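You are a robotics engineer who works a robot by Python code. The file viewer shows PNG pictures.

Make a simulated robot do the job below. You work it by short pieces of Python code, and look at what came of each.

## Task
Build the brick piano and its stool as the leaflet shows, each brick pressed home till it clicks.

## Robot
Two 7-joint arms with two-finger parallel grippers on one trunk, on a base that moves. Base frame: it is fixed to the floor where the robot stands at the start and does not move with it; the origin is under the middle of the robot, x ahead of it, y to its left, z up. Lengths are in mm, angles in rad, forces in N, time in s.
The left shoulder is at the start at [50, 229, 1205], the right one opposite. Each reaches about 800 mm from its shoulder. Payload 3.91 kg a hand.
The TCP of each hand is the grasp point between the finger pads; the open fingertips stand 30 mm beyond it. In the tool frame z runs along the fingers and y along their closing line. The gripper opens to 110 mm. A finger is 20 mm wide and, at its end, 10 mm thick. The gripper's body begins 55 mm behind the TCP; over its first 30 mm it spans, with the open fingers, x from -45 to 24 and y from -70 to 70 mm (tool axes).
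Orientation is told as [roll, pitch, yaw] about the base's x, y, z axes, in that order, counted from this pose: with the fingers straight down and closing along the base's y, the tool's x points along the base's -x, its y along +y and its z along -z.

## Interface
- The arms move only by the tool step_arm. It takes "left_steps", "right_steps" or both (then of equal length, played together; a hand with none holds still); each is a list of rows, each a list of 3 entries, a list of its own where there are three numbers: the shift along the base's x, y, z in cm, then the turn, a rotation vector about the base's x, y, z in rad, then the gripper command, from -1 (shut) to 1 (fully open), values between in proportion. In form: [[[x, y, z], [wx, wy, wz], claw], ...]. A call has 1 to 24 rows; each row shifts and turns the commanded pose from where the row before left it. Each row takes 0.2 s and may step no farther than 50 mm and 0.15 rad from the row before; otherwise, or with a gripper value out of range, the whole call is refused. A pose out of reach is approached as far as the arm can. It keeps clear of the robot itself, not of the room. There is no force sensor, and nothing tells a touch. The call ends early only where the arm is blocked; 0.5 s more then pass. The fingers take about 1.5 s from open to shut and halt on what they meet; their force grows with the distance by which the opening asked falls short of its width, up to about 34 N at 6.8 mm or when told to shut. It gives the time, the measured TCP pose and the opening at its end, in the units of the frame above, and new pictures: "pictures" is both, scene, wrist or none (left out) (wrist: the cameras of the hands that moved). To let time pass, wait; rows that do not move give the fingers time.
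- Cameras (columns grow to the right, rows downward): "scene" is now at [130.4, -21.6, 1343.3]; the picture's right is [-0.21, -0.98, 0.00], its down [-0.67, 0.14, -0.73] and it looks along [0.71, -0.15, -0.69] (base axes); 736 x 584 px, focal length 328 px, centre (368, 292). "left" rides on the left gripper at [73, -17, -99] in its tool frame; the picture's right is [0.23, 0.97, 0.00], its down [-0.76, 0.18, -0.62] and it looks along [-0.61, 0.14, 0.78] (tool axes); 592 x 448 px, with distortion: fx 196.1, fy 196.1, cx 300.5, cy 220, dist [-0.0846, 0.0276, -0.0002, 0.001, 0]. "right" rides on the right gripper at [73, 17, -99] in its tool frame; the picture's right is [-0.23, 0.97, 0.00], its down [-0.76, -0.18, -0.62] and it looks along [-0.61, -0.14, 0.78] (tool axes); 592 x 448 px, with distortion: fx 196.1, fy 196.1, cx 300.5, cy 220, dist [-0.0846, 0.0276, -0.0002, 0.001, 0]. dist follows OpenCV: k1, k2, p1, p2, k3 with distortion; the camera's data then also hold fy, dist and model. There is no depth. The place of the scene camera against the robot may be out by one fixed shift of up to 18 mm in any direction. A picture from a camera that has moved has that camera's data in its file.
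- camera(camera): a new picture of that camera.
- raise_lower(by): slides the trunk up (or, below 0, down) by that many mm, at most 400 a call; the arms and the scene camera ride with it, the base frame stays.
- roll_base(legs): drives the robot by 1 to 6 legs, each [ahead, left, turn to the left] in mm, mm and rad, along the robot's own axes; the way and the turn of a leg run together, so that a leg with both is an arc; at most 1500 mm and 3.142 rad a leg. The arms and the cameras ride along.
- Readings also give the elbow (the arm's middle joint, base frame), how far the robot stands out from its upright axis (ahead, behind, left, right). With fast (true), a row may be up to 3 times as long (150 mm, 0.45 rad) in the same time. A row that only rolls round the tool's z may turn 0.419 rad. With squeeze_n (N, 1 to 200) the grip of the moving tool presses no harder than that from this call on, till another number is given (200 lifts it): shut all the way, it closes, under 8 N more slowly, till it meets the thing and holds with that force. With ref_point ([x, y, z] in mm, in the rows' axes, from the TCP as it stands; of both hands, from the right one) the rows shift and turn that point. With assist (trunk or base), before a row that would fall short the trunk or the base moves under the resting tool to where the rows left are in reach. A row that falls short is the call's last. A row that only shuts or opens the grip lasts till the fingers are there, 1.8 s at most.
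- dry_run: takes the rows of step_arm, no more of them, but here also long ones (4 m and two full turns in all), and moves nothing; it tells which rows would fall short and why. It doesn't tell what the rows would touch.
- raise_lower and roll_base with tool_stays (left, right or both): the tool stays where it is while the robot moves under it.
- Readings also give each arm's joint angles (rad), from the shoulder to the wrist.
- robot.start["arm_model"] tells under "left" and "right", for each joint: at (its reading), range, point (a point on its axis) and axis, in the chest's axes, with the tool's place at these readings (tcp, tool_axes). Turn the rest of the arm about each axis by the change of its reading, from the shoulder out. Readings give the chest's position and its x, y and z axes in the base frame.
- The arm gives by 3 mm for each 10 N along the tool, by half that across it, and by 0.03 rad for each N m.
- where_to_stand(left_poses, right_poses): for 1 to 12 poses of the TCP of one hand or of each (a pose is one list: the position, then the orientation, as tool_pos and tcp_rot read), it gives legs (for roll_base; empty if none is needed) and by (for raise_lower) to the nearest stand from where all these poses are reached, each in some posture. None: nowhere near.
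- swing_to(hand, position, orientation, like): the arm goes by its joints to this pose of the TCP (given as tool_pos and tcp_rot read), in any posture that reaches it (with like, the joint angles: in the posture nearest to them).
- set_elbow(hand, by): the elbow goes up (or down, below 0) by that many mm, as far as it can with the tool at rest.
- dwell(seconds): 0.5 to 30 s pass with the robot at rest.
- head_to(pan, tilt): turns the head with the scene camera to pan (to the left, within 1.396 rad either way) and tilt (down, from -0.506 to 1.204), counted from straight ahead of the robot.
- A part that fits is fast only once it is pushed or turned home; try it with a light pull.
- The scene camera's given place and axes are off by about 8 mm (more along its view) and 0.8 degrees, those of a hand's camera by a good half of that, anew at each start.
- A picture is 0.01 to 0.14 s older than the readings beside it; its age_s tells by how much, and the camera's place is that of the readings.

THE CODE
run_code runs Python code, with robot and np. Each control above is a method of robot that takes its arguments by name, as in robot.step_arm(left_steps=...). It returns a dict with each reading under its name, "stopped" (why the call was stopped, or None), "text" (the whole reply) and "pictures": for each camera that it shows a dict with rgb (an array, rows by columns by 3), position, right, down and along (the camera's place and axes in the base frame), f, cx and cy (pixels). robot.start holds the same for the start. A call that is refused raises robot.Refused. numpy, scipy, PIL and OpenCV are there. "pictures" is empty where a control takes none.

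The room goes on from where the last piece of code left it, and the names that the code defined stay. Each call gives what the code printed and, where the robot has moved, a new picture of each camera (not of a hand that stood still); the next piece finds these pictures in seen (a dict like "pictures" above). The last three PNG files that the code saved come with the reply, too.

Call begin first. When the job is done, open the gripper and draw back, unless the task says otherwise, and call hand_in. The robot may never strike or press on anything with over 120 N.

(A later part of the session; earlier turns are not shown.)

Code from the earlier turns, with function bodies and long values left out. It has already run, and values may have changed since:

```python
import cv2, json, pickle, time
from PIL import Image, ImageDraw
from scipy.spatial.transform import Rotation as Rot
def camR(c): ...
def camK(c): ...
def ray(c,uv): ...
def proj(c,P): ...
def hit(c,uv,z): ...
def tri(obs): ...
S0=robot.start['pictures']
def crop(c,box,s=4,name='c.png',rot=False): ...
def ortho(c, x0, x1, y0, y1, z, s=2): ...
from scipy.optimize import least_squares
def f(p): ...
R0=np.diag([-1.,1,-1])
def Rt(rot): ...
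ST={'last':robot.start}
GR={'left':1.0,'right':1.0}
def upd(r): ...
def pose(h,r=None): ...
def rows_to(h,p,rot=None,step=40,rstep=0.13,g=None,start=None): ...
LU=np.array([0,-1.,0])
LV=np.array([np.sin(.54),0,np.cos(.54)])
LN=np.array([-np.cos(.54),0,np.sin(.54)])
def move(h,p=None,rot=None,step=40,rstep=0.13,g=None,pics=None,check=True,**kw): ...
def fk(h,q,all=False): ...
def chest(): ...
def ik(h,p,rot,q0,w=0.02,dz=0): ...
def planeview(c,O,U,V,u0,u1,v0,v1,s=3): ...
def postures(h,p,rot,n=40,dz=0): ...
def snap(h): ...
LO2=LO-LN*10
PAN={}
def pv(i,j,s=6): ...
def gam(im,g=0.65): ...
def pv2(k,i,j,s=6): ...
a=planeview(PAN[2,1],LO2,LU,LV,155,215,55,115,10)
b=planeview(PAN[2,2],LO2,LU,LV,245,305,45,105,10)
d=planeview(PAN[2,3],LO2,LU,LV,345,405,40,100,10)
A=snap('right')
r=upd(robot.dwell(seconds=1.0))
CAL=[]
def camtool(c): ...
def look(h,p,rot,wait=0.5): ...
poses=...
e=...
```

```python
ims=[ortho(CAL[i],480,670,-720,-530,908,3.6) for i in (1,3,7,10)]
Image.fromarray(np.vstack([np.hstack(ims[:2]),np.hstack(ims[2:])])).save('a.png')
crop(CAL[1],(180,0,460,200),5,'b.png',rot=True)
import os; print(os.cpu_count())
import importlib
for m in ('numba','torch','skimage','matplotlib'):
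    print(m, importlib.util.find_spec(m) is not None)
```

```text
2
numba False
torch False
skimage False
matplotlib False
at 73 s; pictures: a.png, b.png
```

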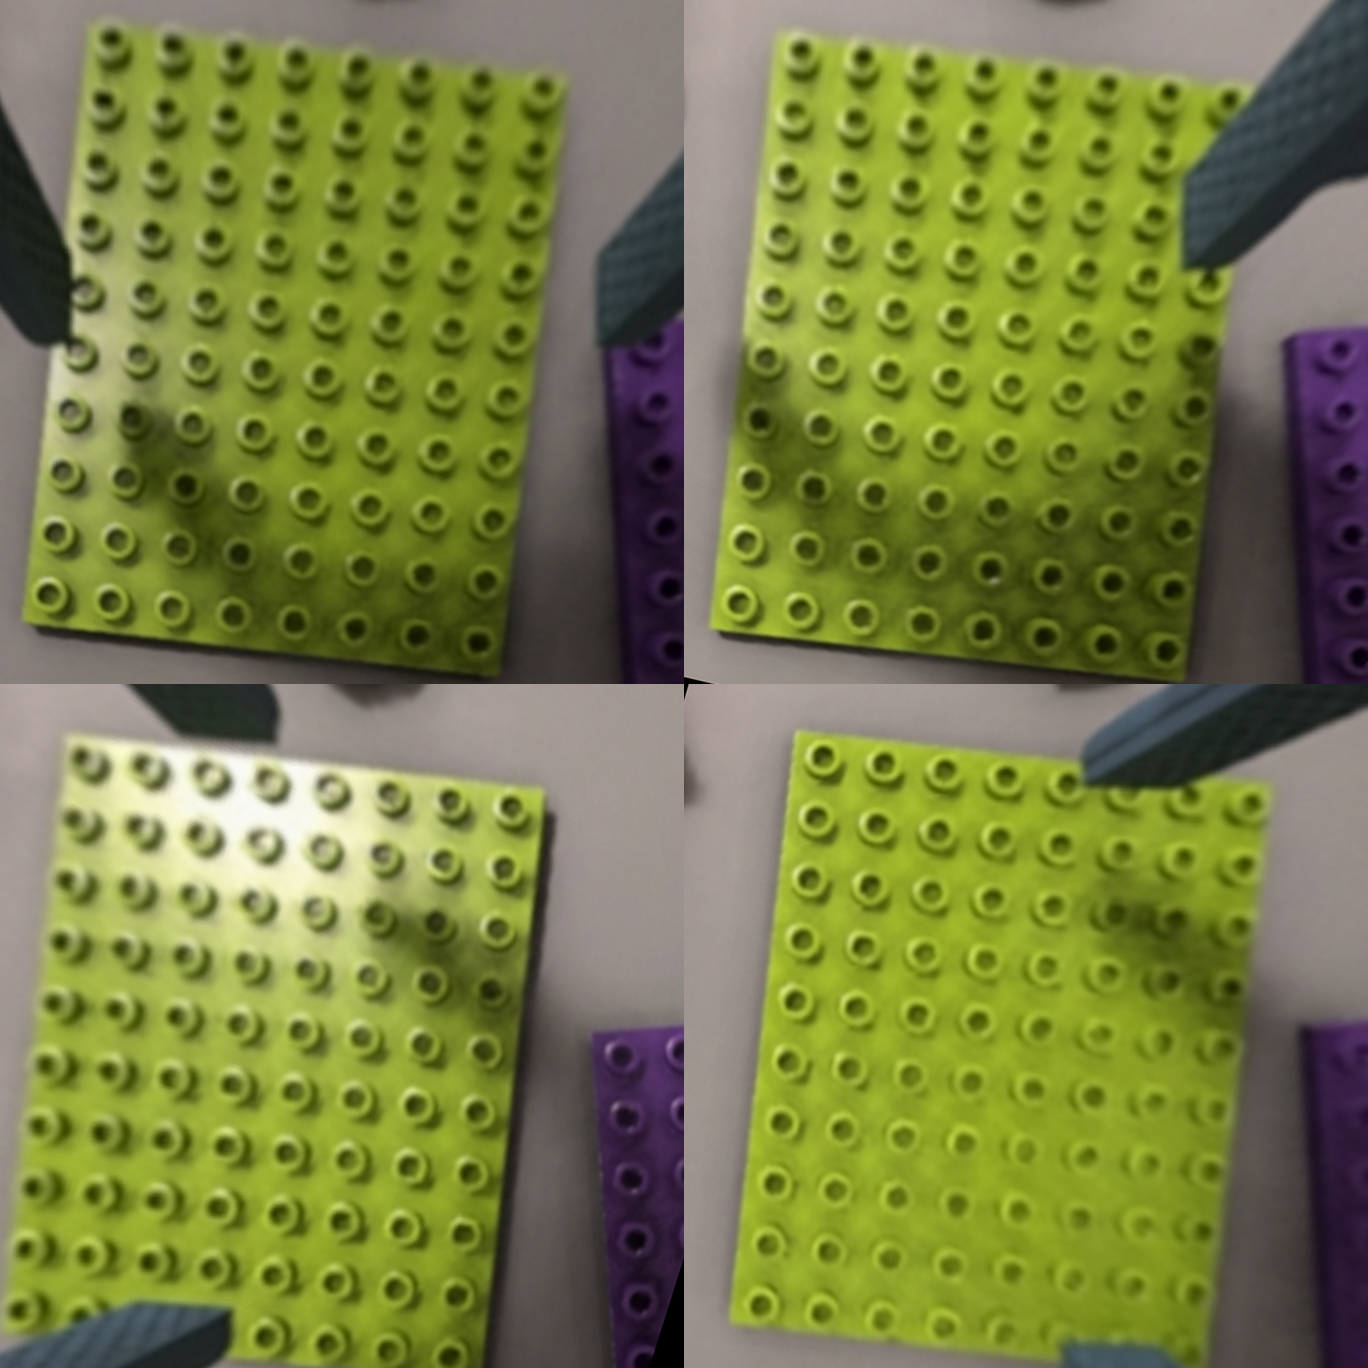

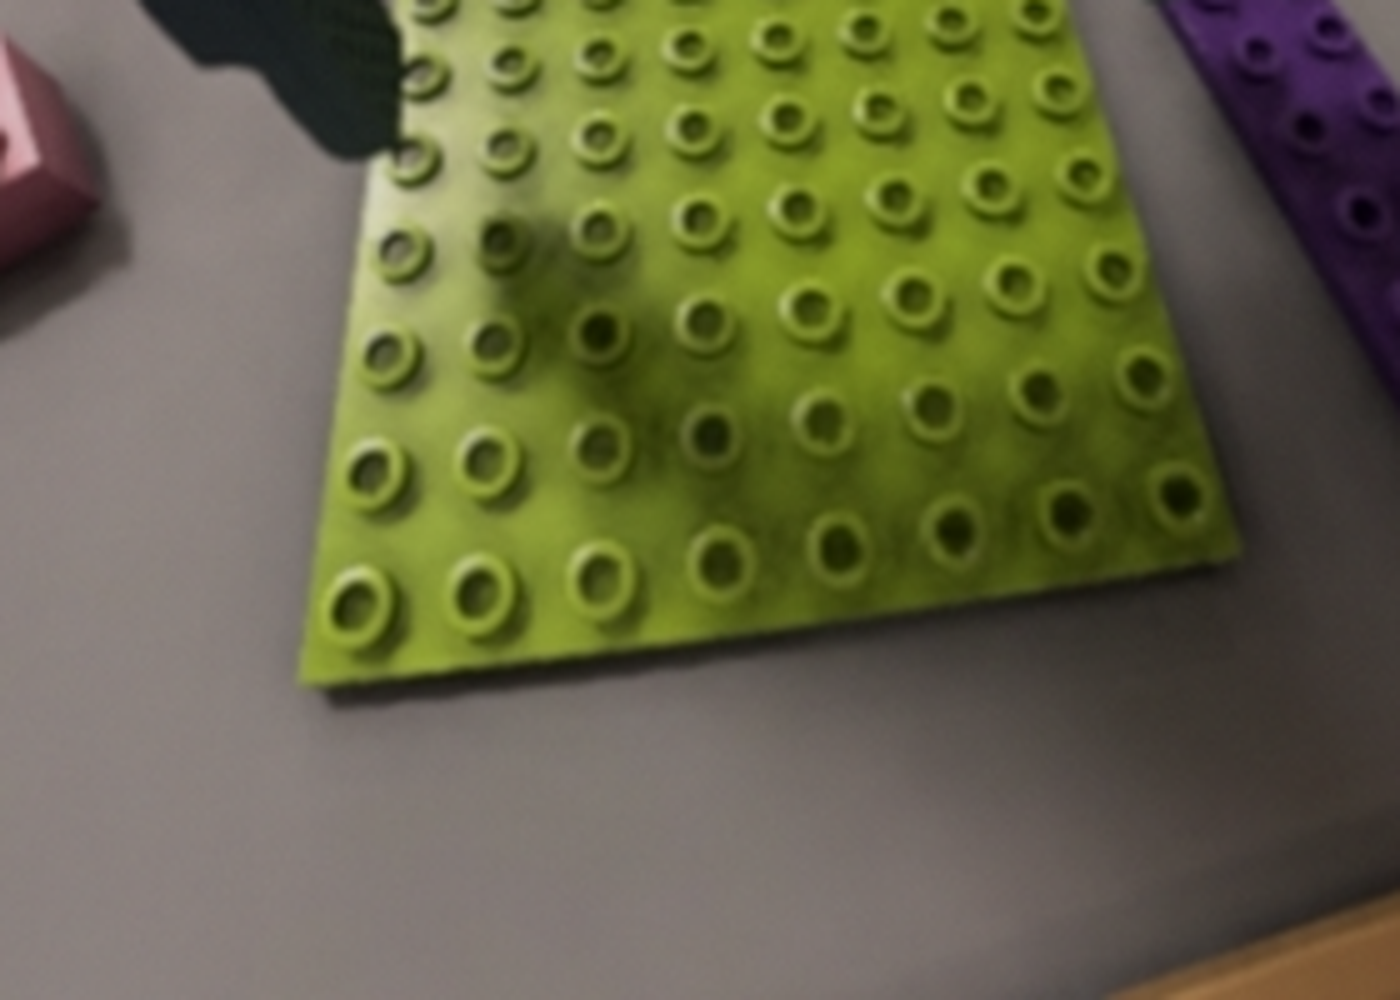

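```python
def T4(R=np.eye(3),t=(0,0,0)):
    T=np.eye(4); T[:3,:3]=R; T[:3,3]=t; return T
def inv(T): return T4(T[:3,:3].T,-T[:3,:3].T@T[:3,3])
def Tv(v): return T4(Rot.from_rotvec(v[3:6]).as_matrix(),v[:3])
def vT(T): return np.r_[T[:3,3],Rot.from_matrix(T[:3,:3]).as_rotvec()]
def Txy(x,y,z,yaw): return Tv(np.array([x,y,z,0,0,yaw],float))
def ap(T,P): return np.asarray(P,float)@T[:3,:3].T+T[:3,3]
def camT(c):  # world<-cam
    U,_,Vt=np.linalg.svd(camR(c).T); return T4(U@Vt,c['position'])
def toolT(c): return T4(Rt(c['tr']),c['tp'])
def pj(c,Tco,P): # Tco: cam<-obj
    q=ap(Tco,np.asarray(P,float).reshape(-1,3))
    x=q[:,0]/q[:,2]; y=q[:,1]/q[:,2]
    k1,k2,p1,p2,k3=c.get('dist',np.zeros(5))
    r2=x*x+y*y; s=1+k1*r2+k2*r2*r2
    return np.c_[c['f']*(x*s+2*p1*x*y+p2*(r2+2*x*x))+c['cx'],c['f']*(y*s+p1*(r2+2*y*y)+2*p2*x*y)+c['cy']]
def samp(img,uv):
    uv=np.asarray(uv,np.float32); sh=uv.shape[:-1]; u=uv.reshape(-1,2); n=len(u); W=1024; m=-(-n//W)*W
    u=np.vstack([u,np.zeros((m-n,2),np.float32)]).reshape(-1,W,2)
    o=cv2.remap(img,u[...,0],u[...,1],cv2.INTER_CUBIC,borderMode=cv2.BORDER_REPLICATE)
    return o.reshape((m,)+img.shape[2:])[:n].reshape(sh+img.shape[2:])
def lum(c):
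    if 'lum' not in c: c['lum']=np.log(c['rgb'].astype(np.float32).mean(2)+12)
    return c['lum']
RES=0.25
def ringT(ri=2.7,ro=4.7,sig=0.7,R=6.25):
    g=np.arange(-R,R+1e-6,RES); X,Y=np.meshgrid(g,g); r=np.hypot(X,Y)
    from scipy.special import erf
    st=lambda a:0.5*(1+erf((r-a)/sig/1.414))
    hole=1-st(ri); ring=st(ri)*(1-st(ro)); out=st(ro)*(1-st(R-0.6))
    t=ring/ring.sum()-0.6*hole/hole.sum()-0.4*out/out.sum()
    return t.astype(np.float32)
TPL=ringT()
def peak(m):
    i,j=np.unravel_index(np.argmax(m),m.shape)
    if i in (0,m.shape[0]-1) or j in (0,m.shape[1]-1): return None
    dx=0.5*(m[i,j-1]-m[i,j+1])/(m[i,j-1]-2*m[i,j]+m[i,j+1]); dy=0.5*(m[i-1,j]-m[i+1,j])/(m[i-1,j]-2*m[i,j]+m[i+1,j])
    return j+dx,i+dy,m[i,j]
def find_studs(c,Tco,S,search=2.5,mask=None,tpl=None):
    tpl=TPL if tpl is None else tpl
    R=6.25+search; g=np.arange(-R,R+1e-6,RES); X,Y=np.meshgrid(g,g); D=np.stack([X,Y,0*X],-1)
    out=[]; H,W=c['rgb'].shape[:2]
    for k,s in enumerate(S):
        if ap(Tco,s)[2]<20: continue
        ring=pj(c,Tco,s+np.array([[5.5,0,0],[-5.5,0,0],[0,5.5,0],[0,-5.5,0],[4,4,0],[-4,4,0],[4,-4,0],[-4,-4,0]]))
        if ring.min()<1 or ring[:,0].max()>W-2 or ring[:,1].max()>H-2: continue
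        if mask is not None and mask[ring[:,1].round().astype(int),ring[:,0].round().astype(int)].any(): continue
        p=samp(lum(c),pj(c,Tco,s+D).reshape(X.shape+(2,)))
        m=cv2.matchTemplate(p,tpl,cv2.TM_CCORR); pk=peak(m)
        if pk is None: continue
        d=np.array([pk[0]*RES-search,pk[1]*RES-search,0])
        out.append((k,pj(c,Tco,s+d)[0],pk[2],d[:2]))
    return out
def grid(nx,ny,z,p=16.): return np.array([[(i-(nx-1)/2)*p,(j-(ny-1)/2)*p,z] for i in range(nx) for j in range(ny)])
def pnp(c,Tco,P,uv,fs=0.3):
    s=least_squares(lambda v:(pj(c,Tco@Tv(v),P)-uv).ravel(),np.zeros(6),loss='soft_l1',f_scale=fs,x_scale=[1,1,1,.01,.01,.01])
    return Tco@Tv(s.x),s.fun.reshape(-1,2)
# mask of the open right gripper
def polymask(polys,d=3):
    m=np.zeros((448,592),np.uint8)
    for p in polys: cv2.fillPoly(m,[np.array(p,np.int32)],1)
    return cv2.dilate(m,np.ones((2*d+1,2*d+1),np.uint8))>0
MOPEN={'right':polymask([[(50,448),(132,335),(152,288),(170,278),(198,230),(209,222),(219,202),(231,200),(240,219),(218,280),(412,250),(380,192),(380,169),(394,168),(409,185),(420,186),(468,236),(492,255),(508,302),(592,395),(592,448)]])}
SB=grid(10,8,0)
TB0=Txy(571,-622,919,-0.1)
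ims=[]
for c in CAL:
    T=inv(camT(c))@TB0
    for s in (7,3,2):
        o=find_studs(c,T,SB,s,MOPEN['right']); k=[a[0] for a in o]; uv=np.array([a[1] for a in o])
        T,e=pnp(c,T,SB[k],uv)
    c['Tco']=T; c['k']=k; c['uv']=uv
    print(len(k),'rms',np.sqrt((e**2).mean()).round(2),vT(camT(c)@T)*[1,1,1,1000,1000,1000])
```

```text
74 rms 0.35 [ 567.06 -626.91  919.25    0.17   -3.79 -112.52]
72 rms 0.25 [ 567.31 -627.08  919.77    0.77   -1.74 -114.63]
68 rms 0.37 [ 566.93 -625.85  919.28    1.5    -3.54 -113.13]
66 rms 0.2 [ 566.49 -626.57  919.      0.97   -4.52 -113.24]
68 rms 0.39 [ 568.08 -625.61  920.12    5.11   -1.79 -112.54]
73 rms 0.22 [ 568.32 -626.09  920.07    3.    -13.01 -113.18]
73 rms 0.37 [ 565.78 -624.47  920.4    13.42   -4.23 -111.67]
38 rms 1.04 [ 567.64 -618.68  910.98  -54.93  -41.21 -106.68]
43 rms 0.85 [ 569.42 -619.91  911.29    2.15   50.54 -107.14]
73 rms 0.26 [ 568.31 -627.23  920.36   -6.91   -5.51 -110.7 ]
74 rms 0.11 [ 568.5  -614.55  919.54   -3.7    -0.45 -112.76]
80 rms 0.13 [ 568.59 -614.83  919.71   -8.3    -2.53 -112.05]
74 rms 0.17 [ 567.32 -625.91  918.73    0.83   -8.83 -113.28]
72 rms 0.19 [ 567.01 -625.99  920.45    2.2    -0.5  -111.76]
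70 rms 0.39 [ 567.97 -626.77  919.7     7.45   -3.24 -112.99]
73 rms 0.26 [ 567.55 -626.27  919.01    0.54   -4.63 -111.32]
at 73 s; pictures: none, as the robot has not moved
```

```python
TB0=Txy(567.5,-611.5,919.5,-0.1125)
for c in CAL:
    T=inv(camT(c))@TB0
    for s in (6,3,2):
        o=find_studs(c,T,SB,s,MOPEN['right']); k=[a[0] for a in o]; uv=np.array([a[1] for a in o])
        T,e=pnp(c,T,SB[k],uv)
    c['Tco']=T; c['k']=k; c['uv']=uv
    print(len(k),'rms',np.sqrt((e**2).mean()).round(2),vT(camT(c)@T)*[1,1,1,1000,1000,1000])
# nominal tool<-cam
def nomTC(h):
    s=1 if h=='right' else -1
    Rs=np.array([camtool(c)[1] for c in CAL])
    R=Rot.from_matrix(Rs).mean().as_matrix().T
    if h=='left': R=np.diag([1,-1,1])@R@np.diag([-1,1,1])
    return T4(R,[73,17*s,-99])
TCn=nomTC('right'); print(TCn)
def handeye(CAL,TCn,TB0,src):
    def f(v):
        X=Tv(v[:6])@TCn; B=TB0@Tv(v[6:12]); res=[]
        for c in CAL:
            Tw={'tool':toolT(c),'cam':camT(c)@inv(TCn),'cmd':T4(Rt(c['cmd'][1]),c['cmd'][0])}[src]
            Tt=B@inv(c['Tco'])@inv(X)
            res.append(np.r_[Tt[:3,3]-Tw[:3,3],Rot.from_matrix(Tt[:3,:3]@Tw[:3,:3].T).as_rotvec()*200])
        return np.ravel(res)
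    s=least_squares(f,np.zeros(12),x_scale=[1,1,1,.01,.01,.01]*2); return s
for src in ('tool','cam','cmd'):
    s=handeye(CAL,TCn,TB0,src); X=Tv(s.x[:6])@TCn
    print(src,'X',X[:3,3],s.x[3:6]*1000,'B',vT(TB0@Tv(s.x[6:]))*[1,1,1,1000,1000,1000]); e=s.fun.reshape(-1,6)*[1,1,1,5,5,5]; print('std',e.std(0))
    if src!='tool': print(e)
```

```text
80 rms 0.12 [ 568.81 -611.    919.39    2.58   -3.45 -112.46]
77 rms 0.11 [ 569.11 -611.16  919.86    1.35   -0.99 -114.24]
72 rms 0.13 [ 568.71 -609.94  919.38    6.23   -3.79 -112.91]
73 rms 0.11 [ 568.28 -610.65  919.1     1.23   -3.51 -113.3 ]
70 rms 0.14 [ 569.83 -609.72  920.28    3.17   -1.82 -112.68]
80 rms 0.1 [ 570.08 -610.18  920.33    0.62  -12.22 -113.49]
78 rms 0.16 [ 567.52 -608.6   920.7     9.67   -3.85 -112.03]
73 rms 0.14 [ 564.98 -609.36  920.03    3.12   -2.14 -110.6 ]
80 rms 0.13 [ 564.46 -608.77  921.35    8.22   -7.23 -112.35]
78 rms 0.12 [ 570.06 -611.31  920.29   -6.35   -5.41 -110.91]
74 rms 0.11 [ 568.5  -614.55  919.54   -3.71   -0.46 -112.76]
80 rms 0.13 [ 568.59 -614.83  919.71   -8.3    -2.52 -112.06]
78 rms 0.12 [ 569.1  -610.01  918.84    1.33   -8.18 -113.28]
80 rms 0.12 [ 568.72 -610.07  920.64    3.      0.41 -111.63]
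77 rms 0.15 [ 569.74 -610.89  919.92    6.67   -3.16 -113.  ]
73 rms 0.1 [ 569.3  -610.33  919.15   -0.86   -3.61 -111.37]
[[ -0.23  -0.76  -0.61  73.  ]
 [  0.97  -0.18  -0.14  17.  ]
 [  0.    -0.62   0.78 -99.  ]
 [  0.     0.     0.     1.  ]]
tool X [ 75.59  15.29 -97.76] [-0.18  4.49 -2.65] B [ 566.3  -611.4   918.32    1.99   -0.83 -109.84]
std [0.67 0.54 0.58 3.65 3.12 1.13]
cam X [ 74.83  14.73 -98.55] [ 0.39  4.72 -6.62] B [ 566.54 -612.09  919.18    1.2    -0.51 -105.82]
std [0.46 0.55 0.56 2.99 3.47 0.92]
[[ 0.21  0.9   0.56 -0.82 -1.77  0.07]
 [-0.3   0.84  0.12  0.29 -4.29  1.84]
 [ 0.28  0.2   0.51 -4.45 -1.23  0.51]
 [ 0.46  0.47  0.83  0.53 -1.77  0.89]
 [-0.77 -0.36 -0.26 -1.49 -3.37  0.28]
 [ 0.26 -0.18 -0.47  1.59  6.89  1.09]
 [-0.11  0.   -0.68 -4.93  0.36 -0.38]
 [ 0.08 -0.27 -0.05  2.92  1.77 -1.83]
 [ 1.15 -0.24 -1.47 -1.92  7.09 -0.08]
 [-0.26 -1.31 -0.49  5.02  0.61 -1.51]
 [-0.19 -0.09  0.39  0.12 -0.54  0.35]
 [ 0.03 -0.56 -0.01  4.81  1.28 -0.35]
 [ 0.47 -0.2   0.35 -1.33  2.89  1.07]
 [-0.32 -0.12 -0.06  0.45 -5.6  -0.37]
 [-0.71  0.83  0.55 -4.94  0.32 -0.52]
 [-0.26  0.08  0.19  2.6  -3.53  0.67]]
cmd X [ 75.04  15.69 -96.1 ] [ 5.72  5.87 -7.04] B [ 567.06 -611.88  915.52    2.01    0.95 -104.77]
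std [1.06 0.92 1.13 3.09 4.08 2.54]
[[-1.48 -0.23 -1.74 -2.38 -2.75  2.77]
 [ 0.93  1.45 -1.87 -0.92 -5.13  3.23]
 [ 2.09  0.39  0.17 -3.55 -2.71  2.38]
 [ 1.52 -0.31  0.99 -0.03 -2.03  2.63]
 [-0.74  0.91  0.94 -2.19 -3.58  2.96]
 [-2.23  1.66  2.6   0.95  4.76  3.06]
 [-0.56  1.35 -0.43 -3.62  1.14 -1.67]
 [-0.14 -0.62  1.01  3.94  5.25 -2.93]
 [ 0.68 -0.43 -0.84 -1.67 10.02 -3.09]
 [ 0.36 -0.84 -0.05  6.47  1.85  3.44]
 [-0.29  0.66 -1.38  2.04  1.34 -1.19]
 [-0.34 -0.28 -0.74  5.72  2.41 -1.03]
 [ 0.2  -1.    0.73 -2.68  2.37 -1.01]
 [-0.89 -1.04 -0.    0.   -2.89 -3.24]
 [ 0.88 -0.37  0.35 -3.07  1.69 -1.11]
 [-0.   -1.28  0.25  1.29 -5.6  -2.61]]
at 73 s; pictures: none, as the robot has not moved
```

```python
s=handeye(CAL,TCn,TB0,'cam'); XC={'right':Tv(s.x[:6])@TCn}; TBw=TB0@Tv(s.x[6:]); TCN={'right':TCn,'left':nomTC('left')}
# multi-view fit of other parts' studs in the plate-stud frame
def mv_fit(T0,S,views,free=(0,1,2,5)):
    T=T0
    for srch in (7,4,2.5,2):
        obs=[(c,find_studs(c,c['Tco']@T,S,srch,MOPEN['right'])) for c in views]
        def f(x):
            v=np.zeros(6); v[list(free)]=x; TT=T@Tv(v)
            return np.concatenate([(pj(c,c['Tco']@TT,S[[a[0] for a in o]])-np.array([a[1] for a in o])).ravel() for c,o in obs if o])
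        s=least_squares(f,np.zeros(len(free)),loss='cauchy',f_scale=0.4); v=np.zeros(6); v[list(free)]=s.x; T=T@Tv(v)
    return T,np.median(abs(s.fun)),len(s.fun)//2
TBl=Txy(*TBw[:3,3],vT(TBw)[5])
def w2(c): return TBl@inv(c['Tco'])
def camfrom(c,Twc):
    d=dict(c); d['position']=Twc[:3,3]; d['right'],d['down'],d['along']=Twc[:3,:3].T; return d
c=camfrom(CAL[5],w2(CAL[5]))
a=ortho(c,440,740,-800,-330,919,2.5); b=ortho(c,440,740,-800,-330,932,2.5)
Image.fromarray(np.vstack([a,b])).save('a.png')
```

```text
at 73 s; pictures: a.png
```

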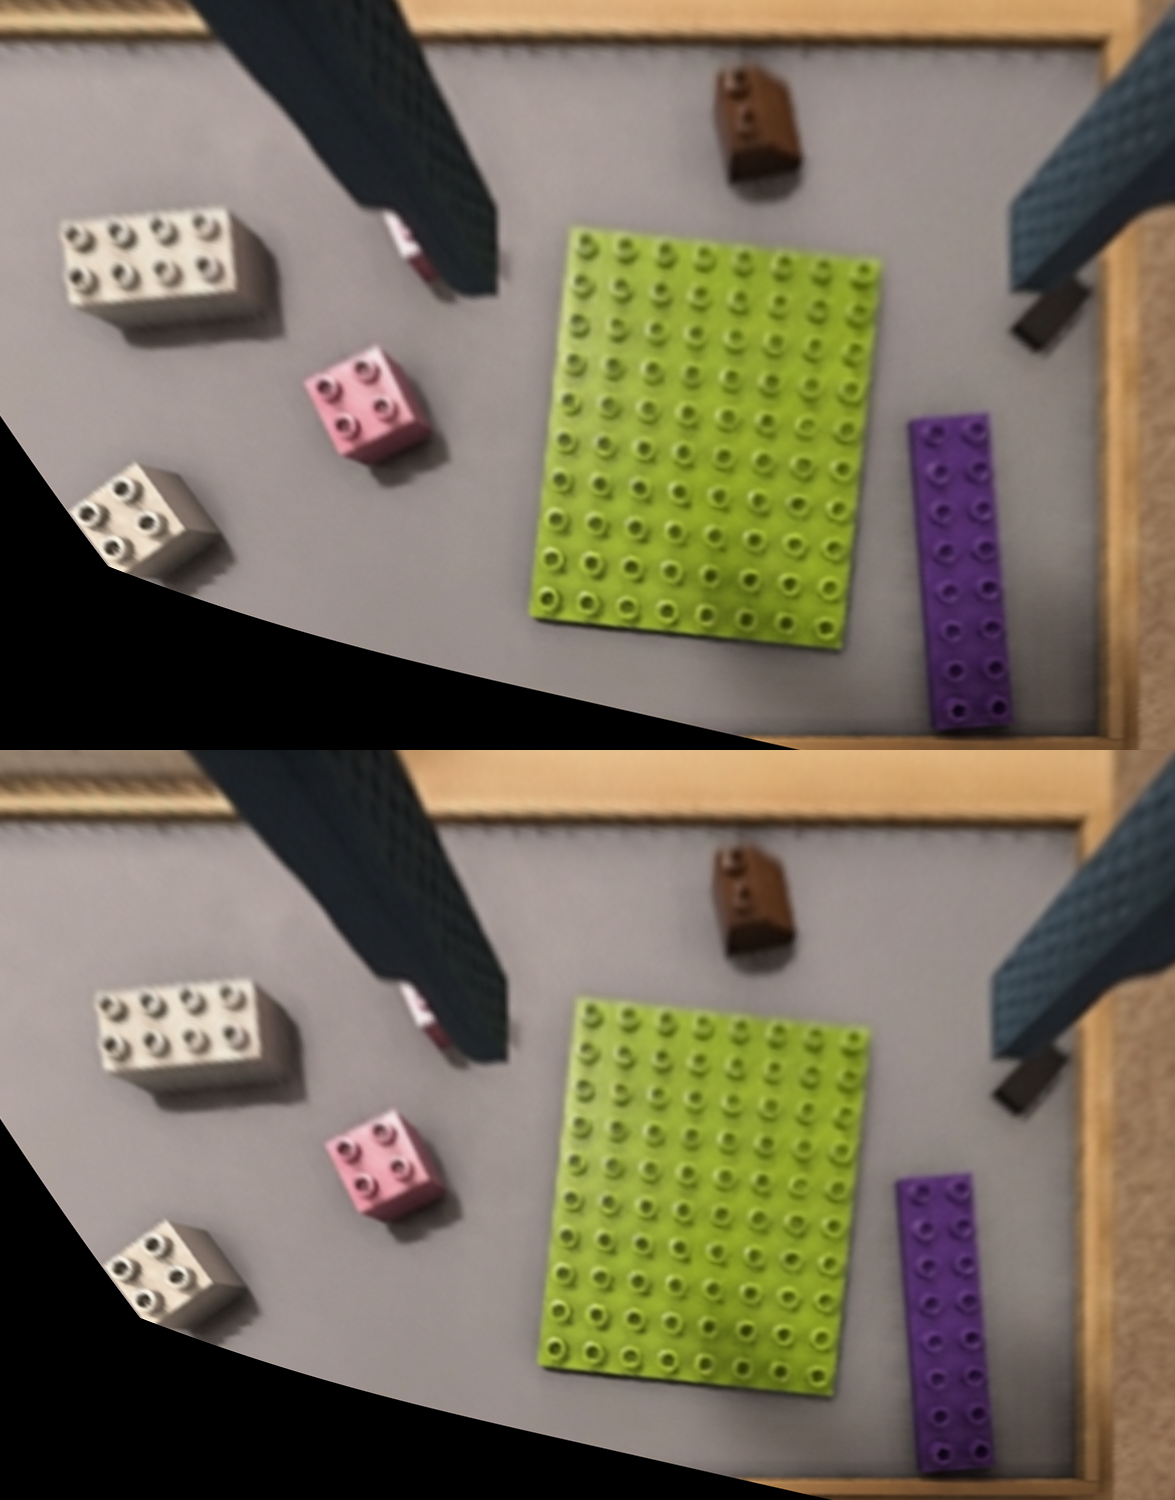

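```python
for n,T0,S in [('pink22',Txy(576.4,-479.6,932,np.radians(25)),grid(2,2,0)),('white24',Txy(631.6,-400,932,np.radians(-85)),grid(4,2,0)),('purple28',Txy(511,-717,919,np.radians(4.8)),grid(8,2,0))]:
    T,e,m=mv_fit(inv(TBl)@T0,S,CAL); print(n,vT(TBl@T),'rel z',T[2,3],e,m)
def edge_search(c,Tco,P,D,rng_px=3,chan=None,mask=None):
    # P points, D tangents (object frame). returns uv found, normals, strength, ok
    if 'f32' not in c: c['f32']=c['rgb'].astype(np.float32)
    img=c['f32'] if chan is None else (c['f32']@np.array(chan,np.float32))[...,None].copy()
    uv=pj(c,Tco,P); t=pj(c,Tco,P+D*0.5)-uv; t/=np.linalg.norm(t,axis=1,keepdims=True)+1e-9; n=np.c_[-t[:,1],t[:,0]]
    s=np.arange(-rng_px-1,rng_px+1.01,0.25)
    g=uv[:,None,None,:]+s[None,:,None,None]*n[:,None,None,:]+np.array([-1,0,1.])[None,None,:,None]*t[:,None,None,:]
    v=samp(img if img.shape[2]>1 else img[...,0],g).reshape(len(P),len(s),3,-1).mean(2)
    gr=np.linalg.norm(v[:,4:]-v[:,:-4],axis=2); ss=s[2:-2]
    i=np.argmax(gr[:,1:-1],1)+1; a=np.arange(len(P))
    den=gr[a,i-1]-2*gr[a,i]+gr[a,i+1]
    off=ss[i]+0.25*np.clip(0.5*(gr[a,i-1]-gr[a,i+1])/np.where(den<0,den,-1e-6),-1,1)
    H,W=c['rgb'].shape[:2]
    ok=(i>1)&(i<gr.shape[1]-2)&(uv[:,0]>4)&(uv[:,1]>4)&(uv[:,0]<W-5)&(uv[:,1]<H-5)&(ap(Tco,P)[:,2]>20)
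    if mask is not None: ok&=~mask[np.clip(uv[:,1],0,H-1).astype(int),np.clip(uv[:,0],0,W-1).astype(int)]
    return uv+off[:,None]*n,n,gr[a,i],ok
# outline of base plate: params hx,hy,ztop,zbot,dx,dy
def outline(p,campos):
    hx,hy,zt,zb,dx,dy=p; P=[];D=[];I=[]
    for k,(ax,sg) in enumerate([(0,1),(0,-1),(1,1),(1,-1)]):
        h=(hx,hy)[ax]; L=(64,80)[ax]
        z=zb if sg*campos[ax]>(80,64)[ax] else zt
        for t in np.arange(-L+16,L-15,16):
            q=[0,0,z]; q[ax]=sg*h; q[1-ax]=t; q[0]+=dx; q[1]+=dy; d=[0,0,0]; d[1-ax]=1; P.append(q);D.append(d);I.append(z==zb)
    return np.array(P,float),np.array(D,float),np.array(I)
p=np.array([80,64,-3.5,-10,0,0.])
for it in range(3):
    ob=[]
    for c in CAL:
        cp=inv(c['Tco'])[:3,3]; P,D,I=outline(p,cp); ob.append((c,cp,I)+edge_search(c,c['Tco'],P,D,3,[0,1,-1],MOPEN['right']))
    f=lambda x:np.concatenate([((pj(c,c['Tco'],outline(x,cp)[0])-uv)*n).sum(1)[ok] for c,cp,I,uv,n,g,ok in ob])
    s=least_squares(f,p,loss='cauchy',f_scale=0.3); p=s.x; print(p,np.median(abs(s.fun)),sum((o[2]&o[-1]).sum() for o in ob))
```

```text
pink22 [ 577.45 -477.45  931.21    0.      0.      0.46] rel z 12.025870582719364 0.1811949791584624 44
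white24 [ 632.37 -397.25  932.39    0.      0.     -1.48] rel z 13.206679036312773 0.15239521661334265 50
purple28 [ 512.38 -716.98  919.02    0.      0.      0.07] rel z -0.16020958013046513 0.120302767630875 213
[79.8  63.89 -4.83 -4.62 -0.32 -0.22] 0.15620441368882396 32
[79.78 63.88 -4.81 -4.63 -0.33 -0.2 ] 0.14686401959170542 32
[79.79 63.88 -4.83 -4.64 -0.32 -0.21] 0.15521786677514593 32
at 73 s; pictures: none, as the robot has not moved
```

```python
def wcam(c,h='right'): return camT(c)@inv(TCN[h])@XC[h]   # corrected world<-cam from readings
def fit_base(c,mask,S=SB,T0=None,searches=(5,2.5,2)):
    T=inv(wcam(c))@(TBl if T0 is None else T0)
    for s in searches:
        o=find_studs(c,T,S,s,mask); k=[a[0] for a in o]; uv=np.array([a[1] for a in o])
        T,e=pnp(c,T,S[k],uv)
    return T,len(k),np.sqrt((e**2).mean())
def probe(p,rot=(0,0,0)):
    c=look('right',p,rot,wait=0)
    T,n,e=fit_base(c,MOPEN['right']); Tt=TBl@inv(T)@inv(XC['right'])
    print(np.array(p),'vis-cmd',Tt[:3,3]-p,'rot',Rot.from_matrix(Tt[:3,:3]@Rt(rot).T).as_rotvec()*1000,'read-cmd',c['tp']-p,'camread-cmd',(camT(c)@inv(TCn))[:3,3]-p,n,round(e,2),c['chest'][0])
move('right',[570,-612,1000],[0,0,0])
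P0=np.array([570,-612,965.])
for d in [(0,0,0),(.5,0,0),(1,0,0),(1.5,0,0),(2,0,0),(1.5,0,0),(1,0,0),(.5,0,0),(0,0,0),(0,.5,0),(0,1,0),(0,1.5,0),(0,1,0),(0,0.5,0),(0,0,0),(0,0,-2),(0,0,-4),(0,0,-6),(0,0,-8),(0,0,-6),(0,0,0)]:
    probe(P0+d)
```

```text
[ 570. -612.  965.] vis-cmd [-1.93 -0.31 -0.95] rot [-5.27 -4.73 -2.78] read-cmd [-2.6  0.  -0.1] camread-cmd [-1.35 -0.06 -1.03] 76 0.12 [ 111.2 -236.2 1206.1]
[ 570.5 -612.   965. ] vis-cmd [-1.66 -0.03 -0.84] rot [-6.25 -5.9  -2.9 ] read-cmd [-1.3  0.  -0.4] camread-cmd [-0.93 -0.36 -0.44] 76 0.11 [ 111.2 -236.3 1206.1]
[ 571. -612.  965.] vis-cmd [-1.49 -0.93 -0.7 ] rot [-7.5  -5.23 -3.38] read-cmd [ 0.  -1.2 -0.1] camread-cmd [-0.86 -0.55 -1.83] 76 0.11 [ 111.2 -236.3 1206.1]
[ 571.5 -612.   965. ] vis-cmd [-1.93 -0.82 -0.61] rot [-6.62 -5.18 -3.04] read-cmd [-0.5 -1.   0. ] camread-cmd [-1.35 -0.42 -1.73] 76 0.12 [ 111.2 -236.2 1206.1]
[ 572. -612.  965.] vis-cmd [-1.47 -0.87  0.31] rot [-6.89 -5.19 -3.27] read-cmd [-0.6 -1.1  1. ] camread-cmd [-1.55 -0.76  0.81] 77 0.12 [ 111.2 -236.2 1206.1]
[ 571.5 -612.   965. ] vis-cmd [-0.89  0.15  0.46] rot [-6.9  -4.91 -3.1 ] read-cmd [0.4 0.2 0.9] camread-cmd [-0.15  0.   -0.37] 77 0.11 [ 111.2 -236.2 1206.1]
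[ 571. -612.  965.] vis-cmd [-1.4   0.31  0.53] rot [-5.95 -4.98 -2.45] read-cmd [-1.2  0.2  0.4] camread-cmd [-0.93  0.47  0.49] 77 0.11 [ 111.2 -236.2 1206.1]
[ 570.5 -612.   965. ] vis-cmd [-0.85 -0.68 -0.51] rot [-6.25 -5.32 -2.75] read-cmd [-1.8 -0.2  0.2] camread-cmd [-1.09 -0.72 -1.5 ] 76 0.1 [ 111.2 -236.3 1206.1]
[ 570. -612.  965.] vis-cmd [-1.46 -0.77  0.21] rot [-6.72 -5.66 -2.81] read-cmd [-1.4 -1.   0.2] camread-cmd [-1.   -1.34  0.67] 77 0.12 [ 111.1 -236.3 1206.1]
[ 570.  -611.5  965. ] vis-cmd [-1.48 -0.31  0.47] rot [-7.1  -5.88 -3.41] read-cmd [ 0.1 -0.9 -0.5] camread-cmd [ 0.27 -0.83 -0.43] 76 0.11 [ 111.2 -236.2 1206.1]
[ 570. -611.  965.] vis-cmd [-1.48 -0.75  0.45] rot [-6.91 -5.44 -3.01] read-cmd [ 0.1 -1.3 -0.6] camread-cmd [ 0.25 -1.31 -0.44] 76 0.12 [ 111.2 -236.3 1206.1]
[ 570.  -610.5  965. ] vis-cmd [-1.43 -0.21  0.46] rot [-6.97 -5.   -3.41] read-cmd [-0.7 -0.5  0.1] camread-cmd [-1.35 -0.28  0.23] 77 0.13 [ 111.2 -236.2 1206.1]
[ 570. -611.  965.] vis-cmd [-1.51 -0.54  1.27] rot [-7.01 -4.83 -2.33] read-cmd [-1.4 -1.4  1.8] camread-cmd [-0.43 -0.74  1.16] 76 0.11 [ 111.2 -236.2 1206.1]
[ 570.  -611.5  965. ] vis-cmd [-1.39 -1.03  0.63] rot [-6.4  -5.37 -2.72] read-cmd [ 0.3 -1.6  0.5] camread-cmd [-1.98 -0.87  0.82] 77 0.12 [ 111.2 -236.3 1206.1]
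[ 570. -612.  965.] vis-cmd [-1.43 -0.67  0.42] rot [-6.48 -5.31 -2.89] read-cmd [ 0.2 -1.1  0.4] camread-cmd [-2.   -0.41  0.71] 77 0.12 [ 111.2 -236.2 1206.1]
[ 570. -612.  963.] vis-cmd [-1.48  0.18  1.48] rot [-6.47 -5.61 -3.28] read-cmd [0.1 0.4 2. ] camread-cmd [-1.41  0.44  1.04] 76 0.12 [ 111.2 -236.2 1206.1]
[ 570. -612.  961.] vis-cmd [-1.42  0.31  1.43] rot [-6.44 -5.09 -3.03] read-cmd [-0.7  0.2  1.9] camread-cmd [-1.23  0.43  0.36] 76 0.12 [ 111.2 -236.3 1206.1]
[ 570. -612.  959.] vis-cmd [-1.43  0.3   1.3 ] rot [-7.16 -5.26 -2.84] read-cmd [-0.7  0.   0.7] camread-cmd [-1.59  0.03  0.68] 76 0.12 [ 111.2 -236.3 1206.1]
[ 570. -612.  957.] vis-cmd [-1.62  0.17  0.04] rot [-6.38 -4.7  -3.01] read-cmd [-0.7  0.7  0.9] camread-cmd [0.11 0.96 0.91] 76 0.12 [ 111.2 -236.3 1206. ]
[ 570. -612.  959.] vis-cmd [-0.37 -0.64 -0.02] rot [-6.36 -5.55 -2.59] read-cmd [ 0.7 -0.8 -0.2] camread-cmd [-0.1  -0.81 -0.14] 76 0.13 [ 111.2 -236.2 1206.1]
[ 570. -612.  965.] vis-cmd [-1.36 -0.82 -0.27] rot [-7.58 -5.22 -3.26] read-cmd [ 0.8 -1.2  0.3] camread-cmd [-0.63 -0.86 -0.04] 77 0.12 [ 111.2 -236.2 1206.1]
at 85 s; pictures: scene, right
```

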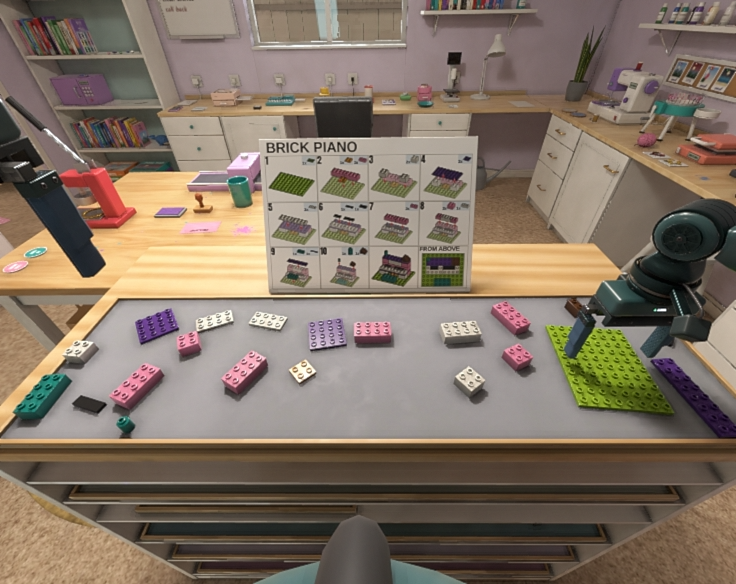

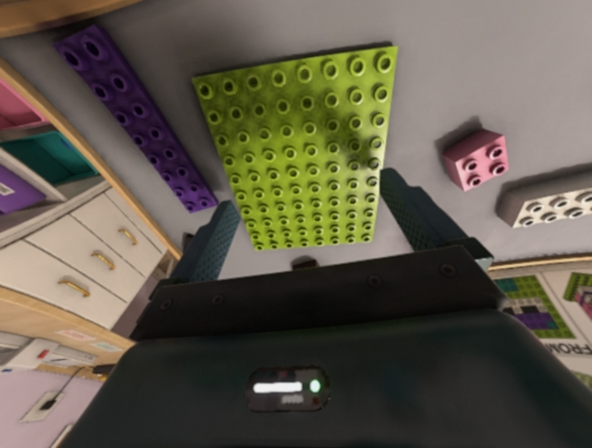

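```python
def grip(h,w=None,g=None,**kw):
    g=(w/55.-1) if g is None else g
    GR[h]=float(np.clip(g,-1,1))
    return upd(robot.step_arm(**{h+'_steps':[[[0,0,0],[0,0,0],GR[h]]]},**kw))
move('right',[570,-612,1010],[0,0,0])
move('right',[530,-270,990],[0,0,0])
FI={}
for w in (110,64,32,16,0):
    r=grip('right',w); FI[w]=snap('right'); FI[w]['w']=r['right_gripper_width']; print(w,r['right_gripper_width'],r['time'])
def cr(c,box,s=4,g=1.0):
    im=Image.fromarray(gam(c['rgb'],g)).crop(box); return np.array(im.resize((int(im.width*s),int(im.height*s)),Image.BICUBIC))
Image.fromarray(np.vstack([np.hstack([cr(FI[w],(230,150,400,290),4,0.6) for w in ws]) for ws in ((64,32),(16,0))])).save('a.png')
Image.fromarray(cr(S0['scene'],(60,100,320,260),5,0.6)).save('b.png')
```

```text
110 110.3 88.0
64 63.8 88.9
32 31.8 89.7
16 15.6 90.3
0 0.2 90.9
at 91 s; pictures: scene, right, a.png, b.png
```

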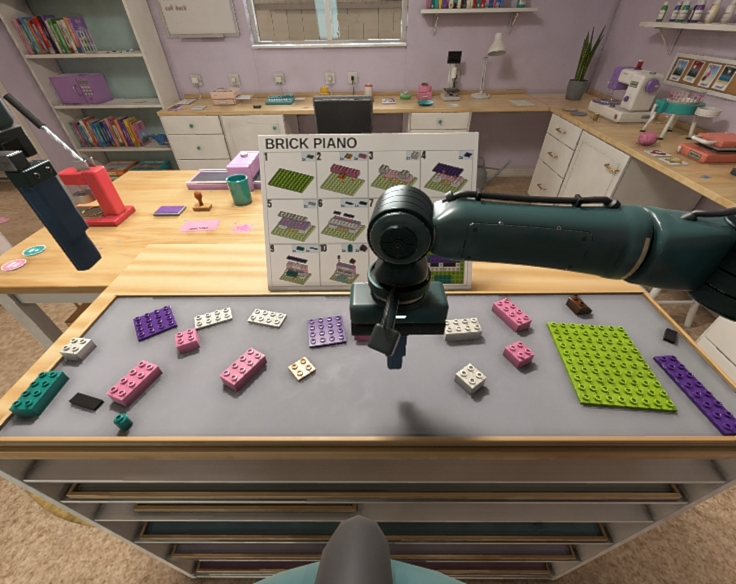

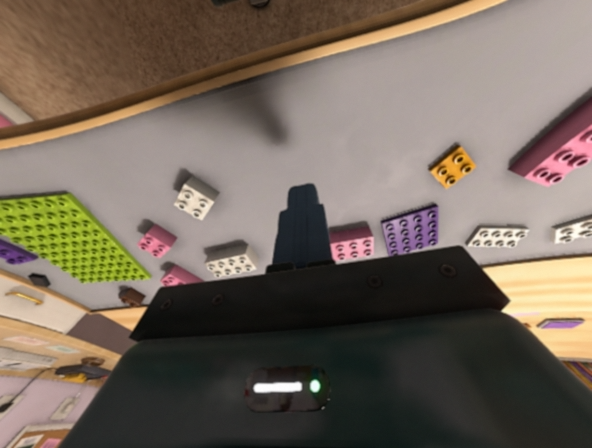

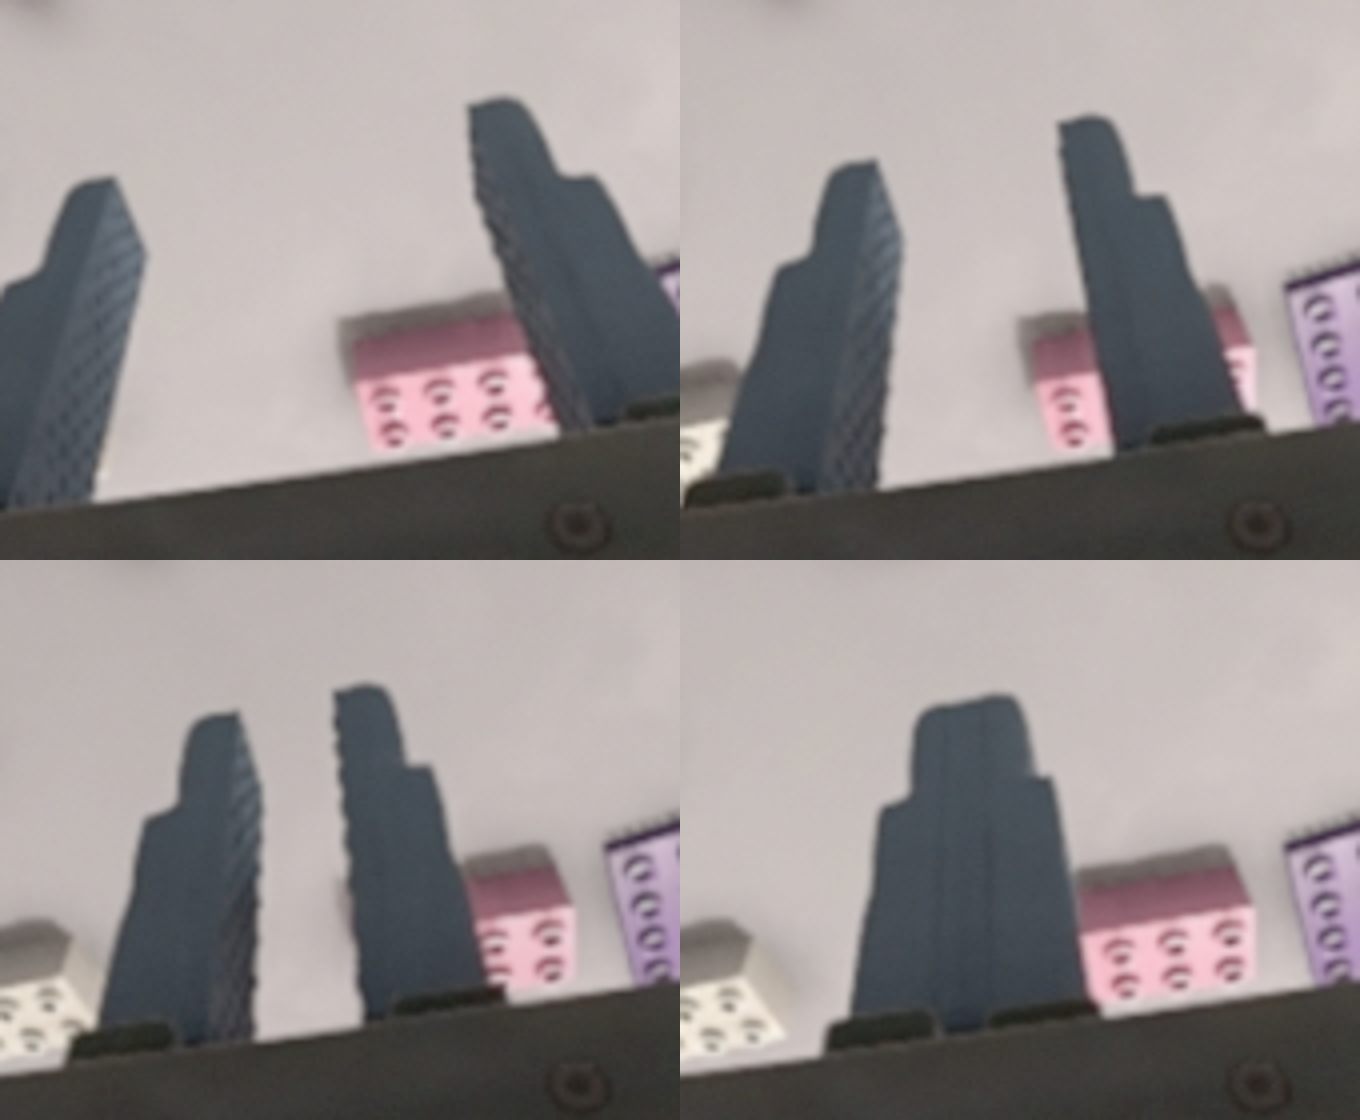

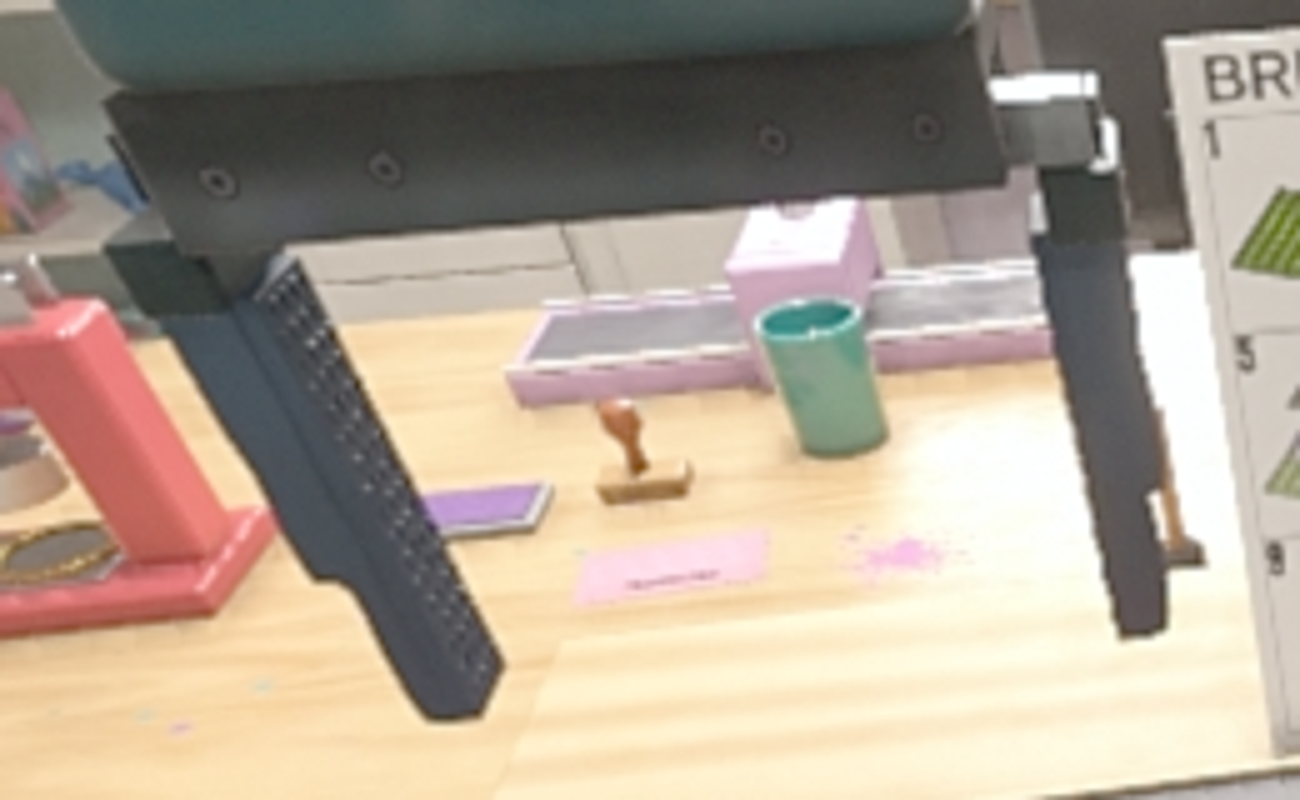

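```python
ct=camfrom(FI[0],XC['right'])
def hitx(c,uv,x):
    r=ray(c,uv); t=(x-c['position'][0])/r[:,0]; return c['position']+r*t[:,None]
for w,pts in {63.8:[(258.75,194.25),(347,176)],31.8:[(279,190),(324.5,180.5)],15.6:[(289.75,188),(313.25,182.75)]}.items():
    print(w,hitx(ct,np.array(pts)-0.5,10).ravel())
print('far',hitx(ct,np.array([(266.5,213.75),(285.75,210)])-0.5,-10))
pts=np.array([(935,707),(1005,695),(915,725),(1020,708),(912,797),(1033,775),(882,808),(1052,777),(850,1020),(1088,1000),(828,1030),(1100,1005)],float)-[680,560]
print(hitx(ct,pts/4+[230,150]-0.5,10))
g=np.arange(-75,75,1/8); 
v=planeview(camfrom(FI[32],XC['right']),np.array([10,0,0.]),np.array([0,1.,0]),np.array([0,0,-1.]),-60,60,-45,55,8)
Image.fromarray(gam(v,0.6)).save('a.png')
```

```text
63.8 [ 10.   -31.94  25.62  10.    32.53  26.44]
31.8 [ 10.   -16.43  25.75  10.    16.73  26.3 ]
15.6 [10.   -8.39 25.47 10.    8.71 26.27]
far [[-10.   -33.17  28.38]
 [-10.   -17.07  28.58]]
[[ 10.    -5.47  26.13]
 [ 10.     7.24  25.38]
 [ 10.    -8.89  21.03]
 [ 10.     9.6   19.7 ]
 [ 10.    -8.18  -1.04]
 [ 10.    10.39  -1.17]
 [ 10.   -12.8   -2.48]
 [ 10.    13.11  -2.6 ]
 [ 10.   -13.04 -42.71]
 [ 10.    13.28 -44.69]
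 [ 10.   -15.5  -43.7 ]
 [ 10.    14.43 -45.58]]
at 91 s; pictures: a.png
```

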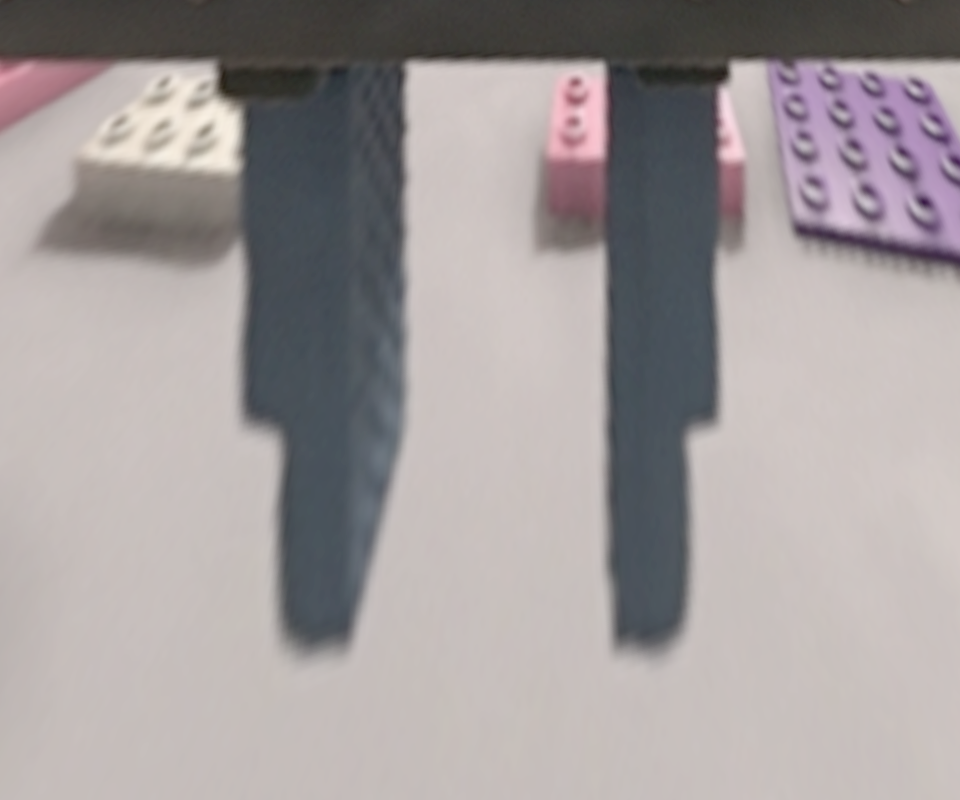

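```python
BODY=[(50,448),(132,335),(152,288),(218,280),(412,250),(462,244),(492,255),(508,302),(592,395),(592,448)]
def fmask(w,d=2):
    m=np.zeros((448,592),np.uint8); cv2.fillPoly(m,[np.array(BODY,np.int32)],1)
    c=FI[0]; Tct=inv(XC['right'])
    for s in (1,-1):
        for y1,z0,z1,hx in ((10.3,-5,29,10),(14,-45,0,10.5),(16,-60,-42,12)):
            P=np.array([[x,s*(w/2+y),z] for x in (-hx,hx) for y in (0,y1) for z in (z0,z1)])
            cv2.fillConvexPoly(m,cv2.convexHull(pj(c,Tct,P).round().astype(np.int32)),1)
    return cv2.dilate(m,np.ones((2*d+1,2*d+1),np.uint8))>0
LV0=np.array([0.0065,0.005,0])
def probe(p,rot,w):
    c=look('right',p,rot,wait=0)
    T,n,e=fit_base(c,fmask(w)); Tt=TBl@inv(T)@inv(XC['right'])
    print(np.array(p),'vis',Tt[:3,3],'vis-cmd',Tt[:3,3]-p,'rot',Rot.from_matrix(Tt[:3,:3]@R0.T).as_rotvec()*1000,'read',c['tp'],n,round(e,2))
    return Tt,c
move('right',[535,-515,990],LV0)
for z in (955,946,943,941,940,939,938,937,936,935,934,933):
    Tt,c=probe(np.array([535,-515,z]),LV0,0)
    if Tt[2,3]-z>3.5: break
move('right',[535,-515,990],LV0)
```

```text
[ 535 -515  955] vis [ 533.   -515.77  957.24] vis-cmd [-2.   -0.77  2.24] rot [-5.3   5.58 -4.38] read [ 534.5 -516.2  958.2] 62 0.09
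[ 535 -515  946] vis [ 533.61 -515.39  948.92] vis-cmd [-1.39 -0.39  2.92] rot [-3.9   5.81 -3.84] read [ 534.1 -516.3  947.9] 58 0.08
[ 535 -515  943] vis [ 533.16 -515.5   946.17] vis-cmd [-1.84 -0.5   3.17] rot [-4.79  5.77 -4.35] read [ 534.  -514.5  945.4] 56 0.08
[ 535 -515  941] vis [ 533.74 -515.32  943.74] vis-cmd [-1.26 -0.32  2.74] rot [-4.    5.16 -3.29] read [ 535.1 -515.2  943.7] 55 0.08
[ 535 -515  940] vis [ 533.62 -514.85  942.26] vis-cmd [-1.38  0.15  2.26] rot [-4.31  4.89 -3.19] read [ 534.6 -515.8  941.9] 54 0.09
[ 535 -515  939] vis [ 533.67 -515.21  941.23] vis-cmd [-1.33 -0.21  2.23] rot [-4.3   5.63 -4.42] read [ 534.3 -515.2  940.4] 53 0.09
[ 535 -515  938] vis [ 533.69 -515.12  941.12] vis-cmd [-1.31 -0.12  3.12] rot [-4.03  5.2  -4.35] read [ 534.3 -515.1  940.3] 53 0.09
[ 535 -515  937] vis [ 533.78 -514.03  940.07] vis-cmd [-1.22  0.97  3.07] rot [-4.9  5.6 -3.8] read [ 534.3 -514.3  940.7] 54 0.09
[ 535 -515  936] vis [ 533.99 -513.75  938.71] vis-cmd [-1.01  1.25  2.71] rot [-4.14  5.54 -3.93] read [ 534.4 -513.1  938.7] 54 0.09
[ 535 -515  935] vis [ 533.79 -513.95  938.47] vis-cmd [-1.21  1.05  3.47] rot [-4.26  5.84 -4.02] read [ 534.2 -513.3  938.4] 53 0.09
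[ 535 -515  934] vis [ 533.78 -513.97  938.43] vis-cmd [-1.22  1.03  4.43] rot [-4.35  4.64 -4.29] read [ 534.2 -513.3  938.4] 53 0.08
at 99 s; pictures: scene, right
```

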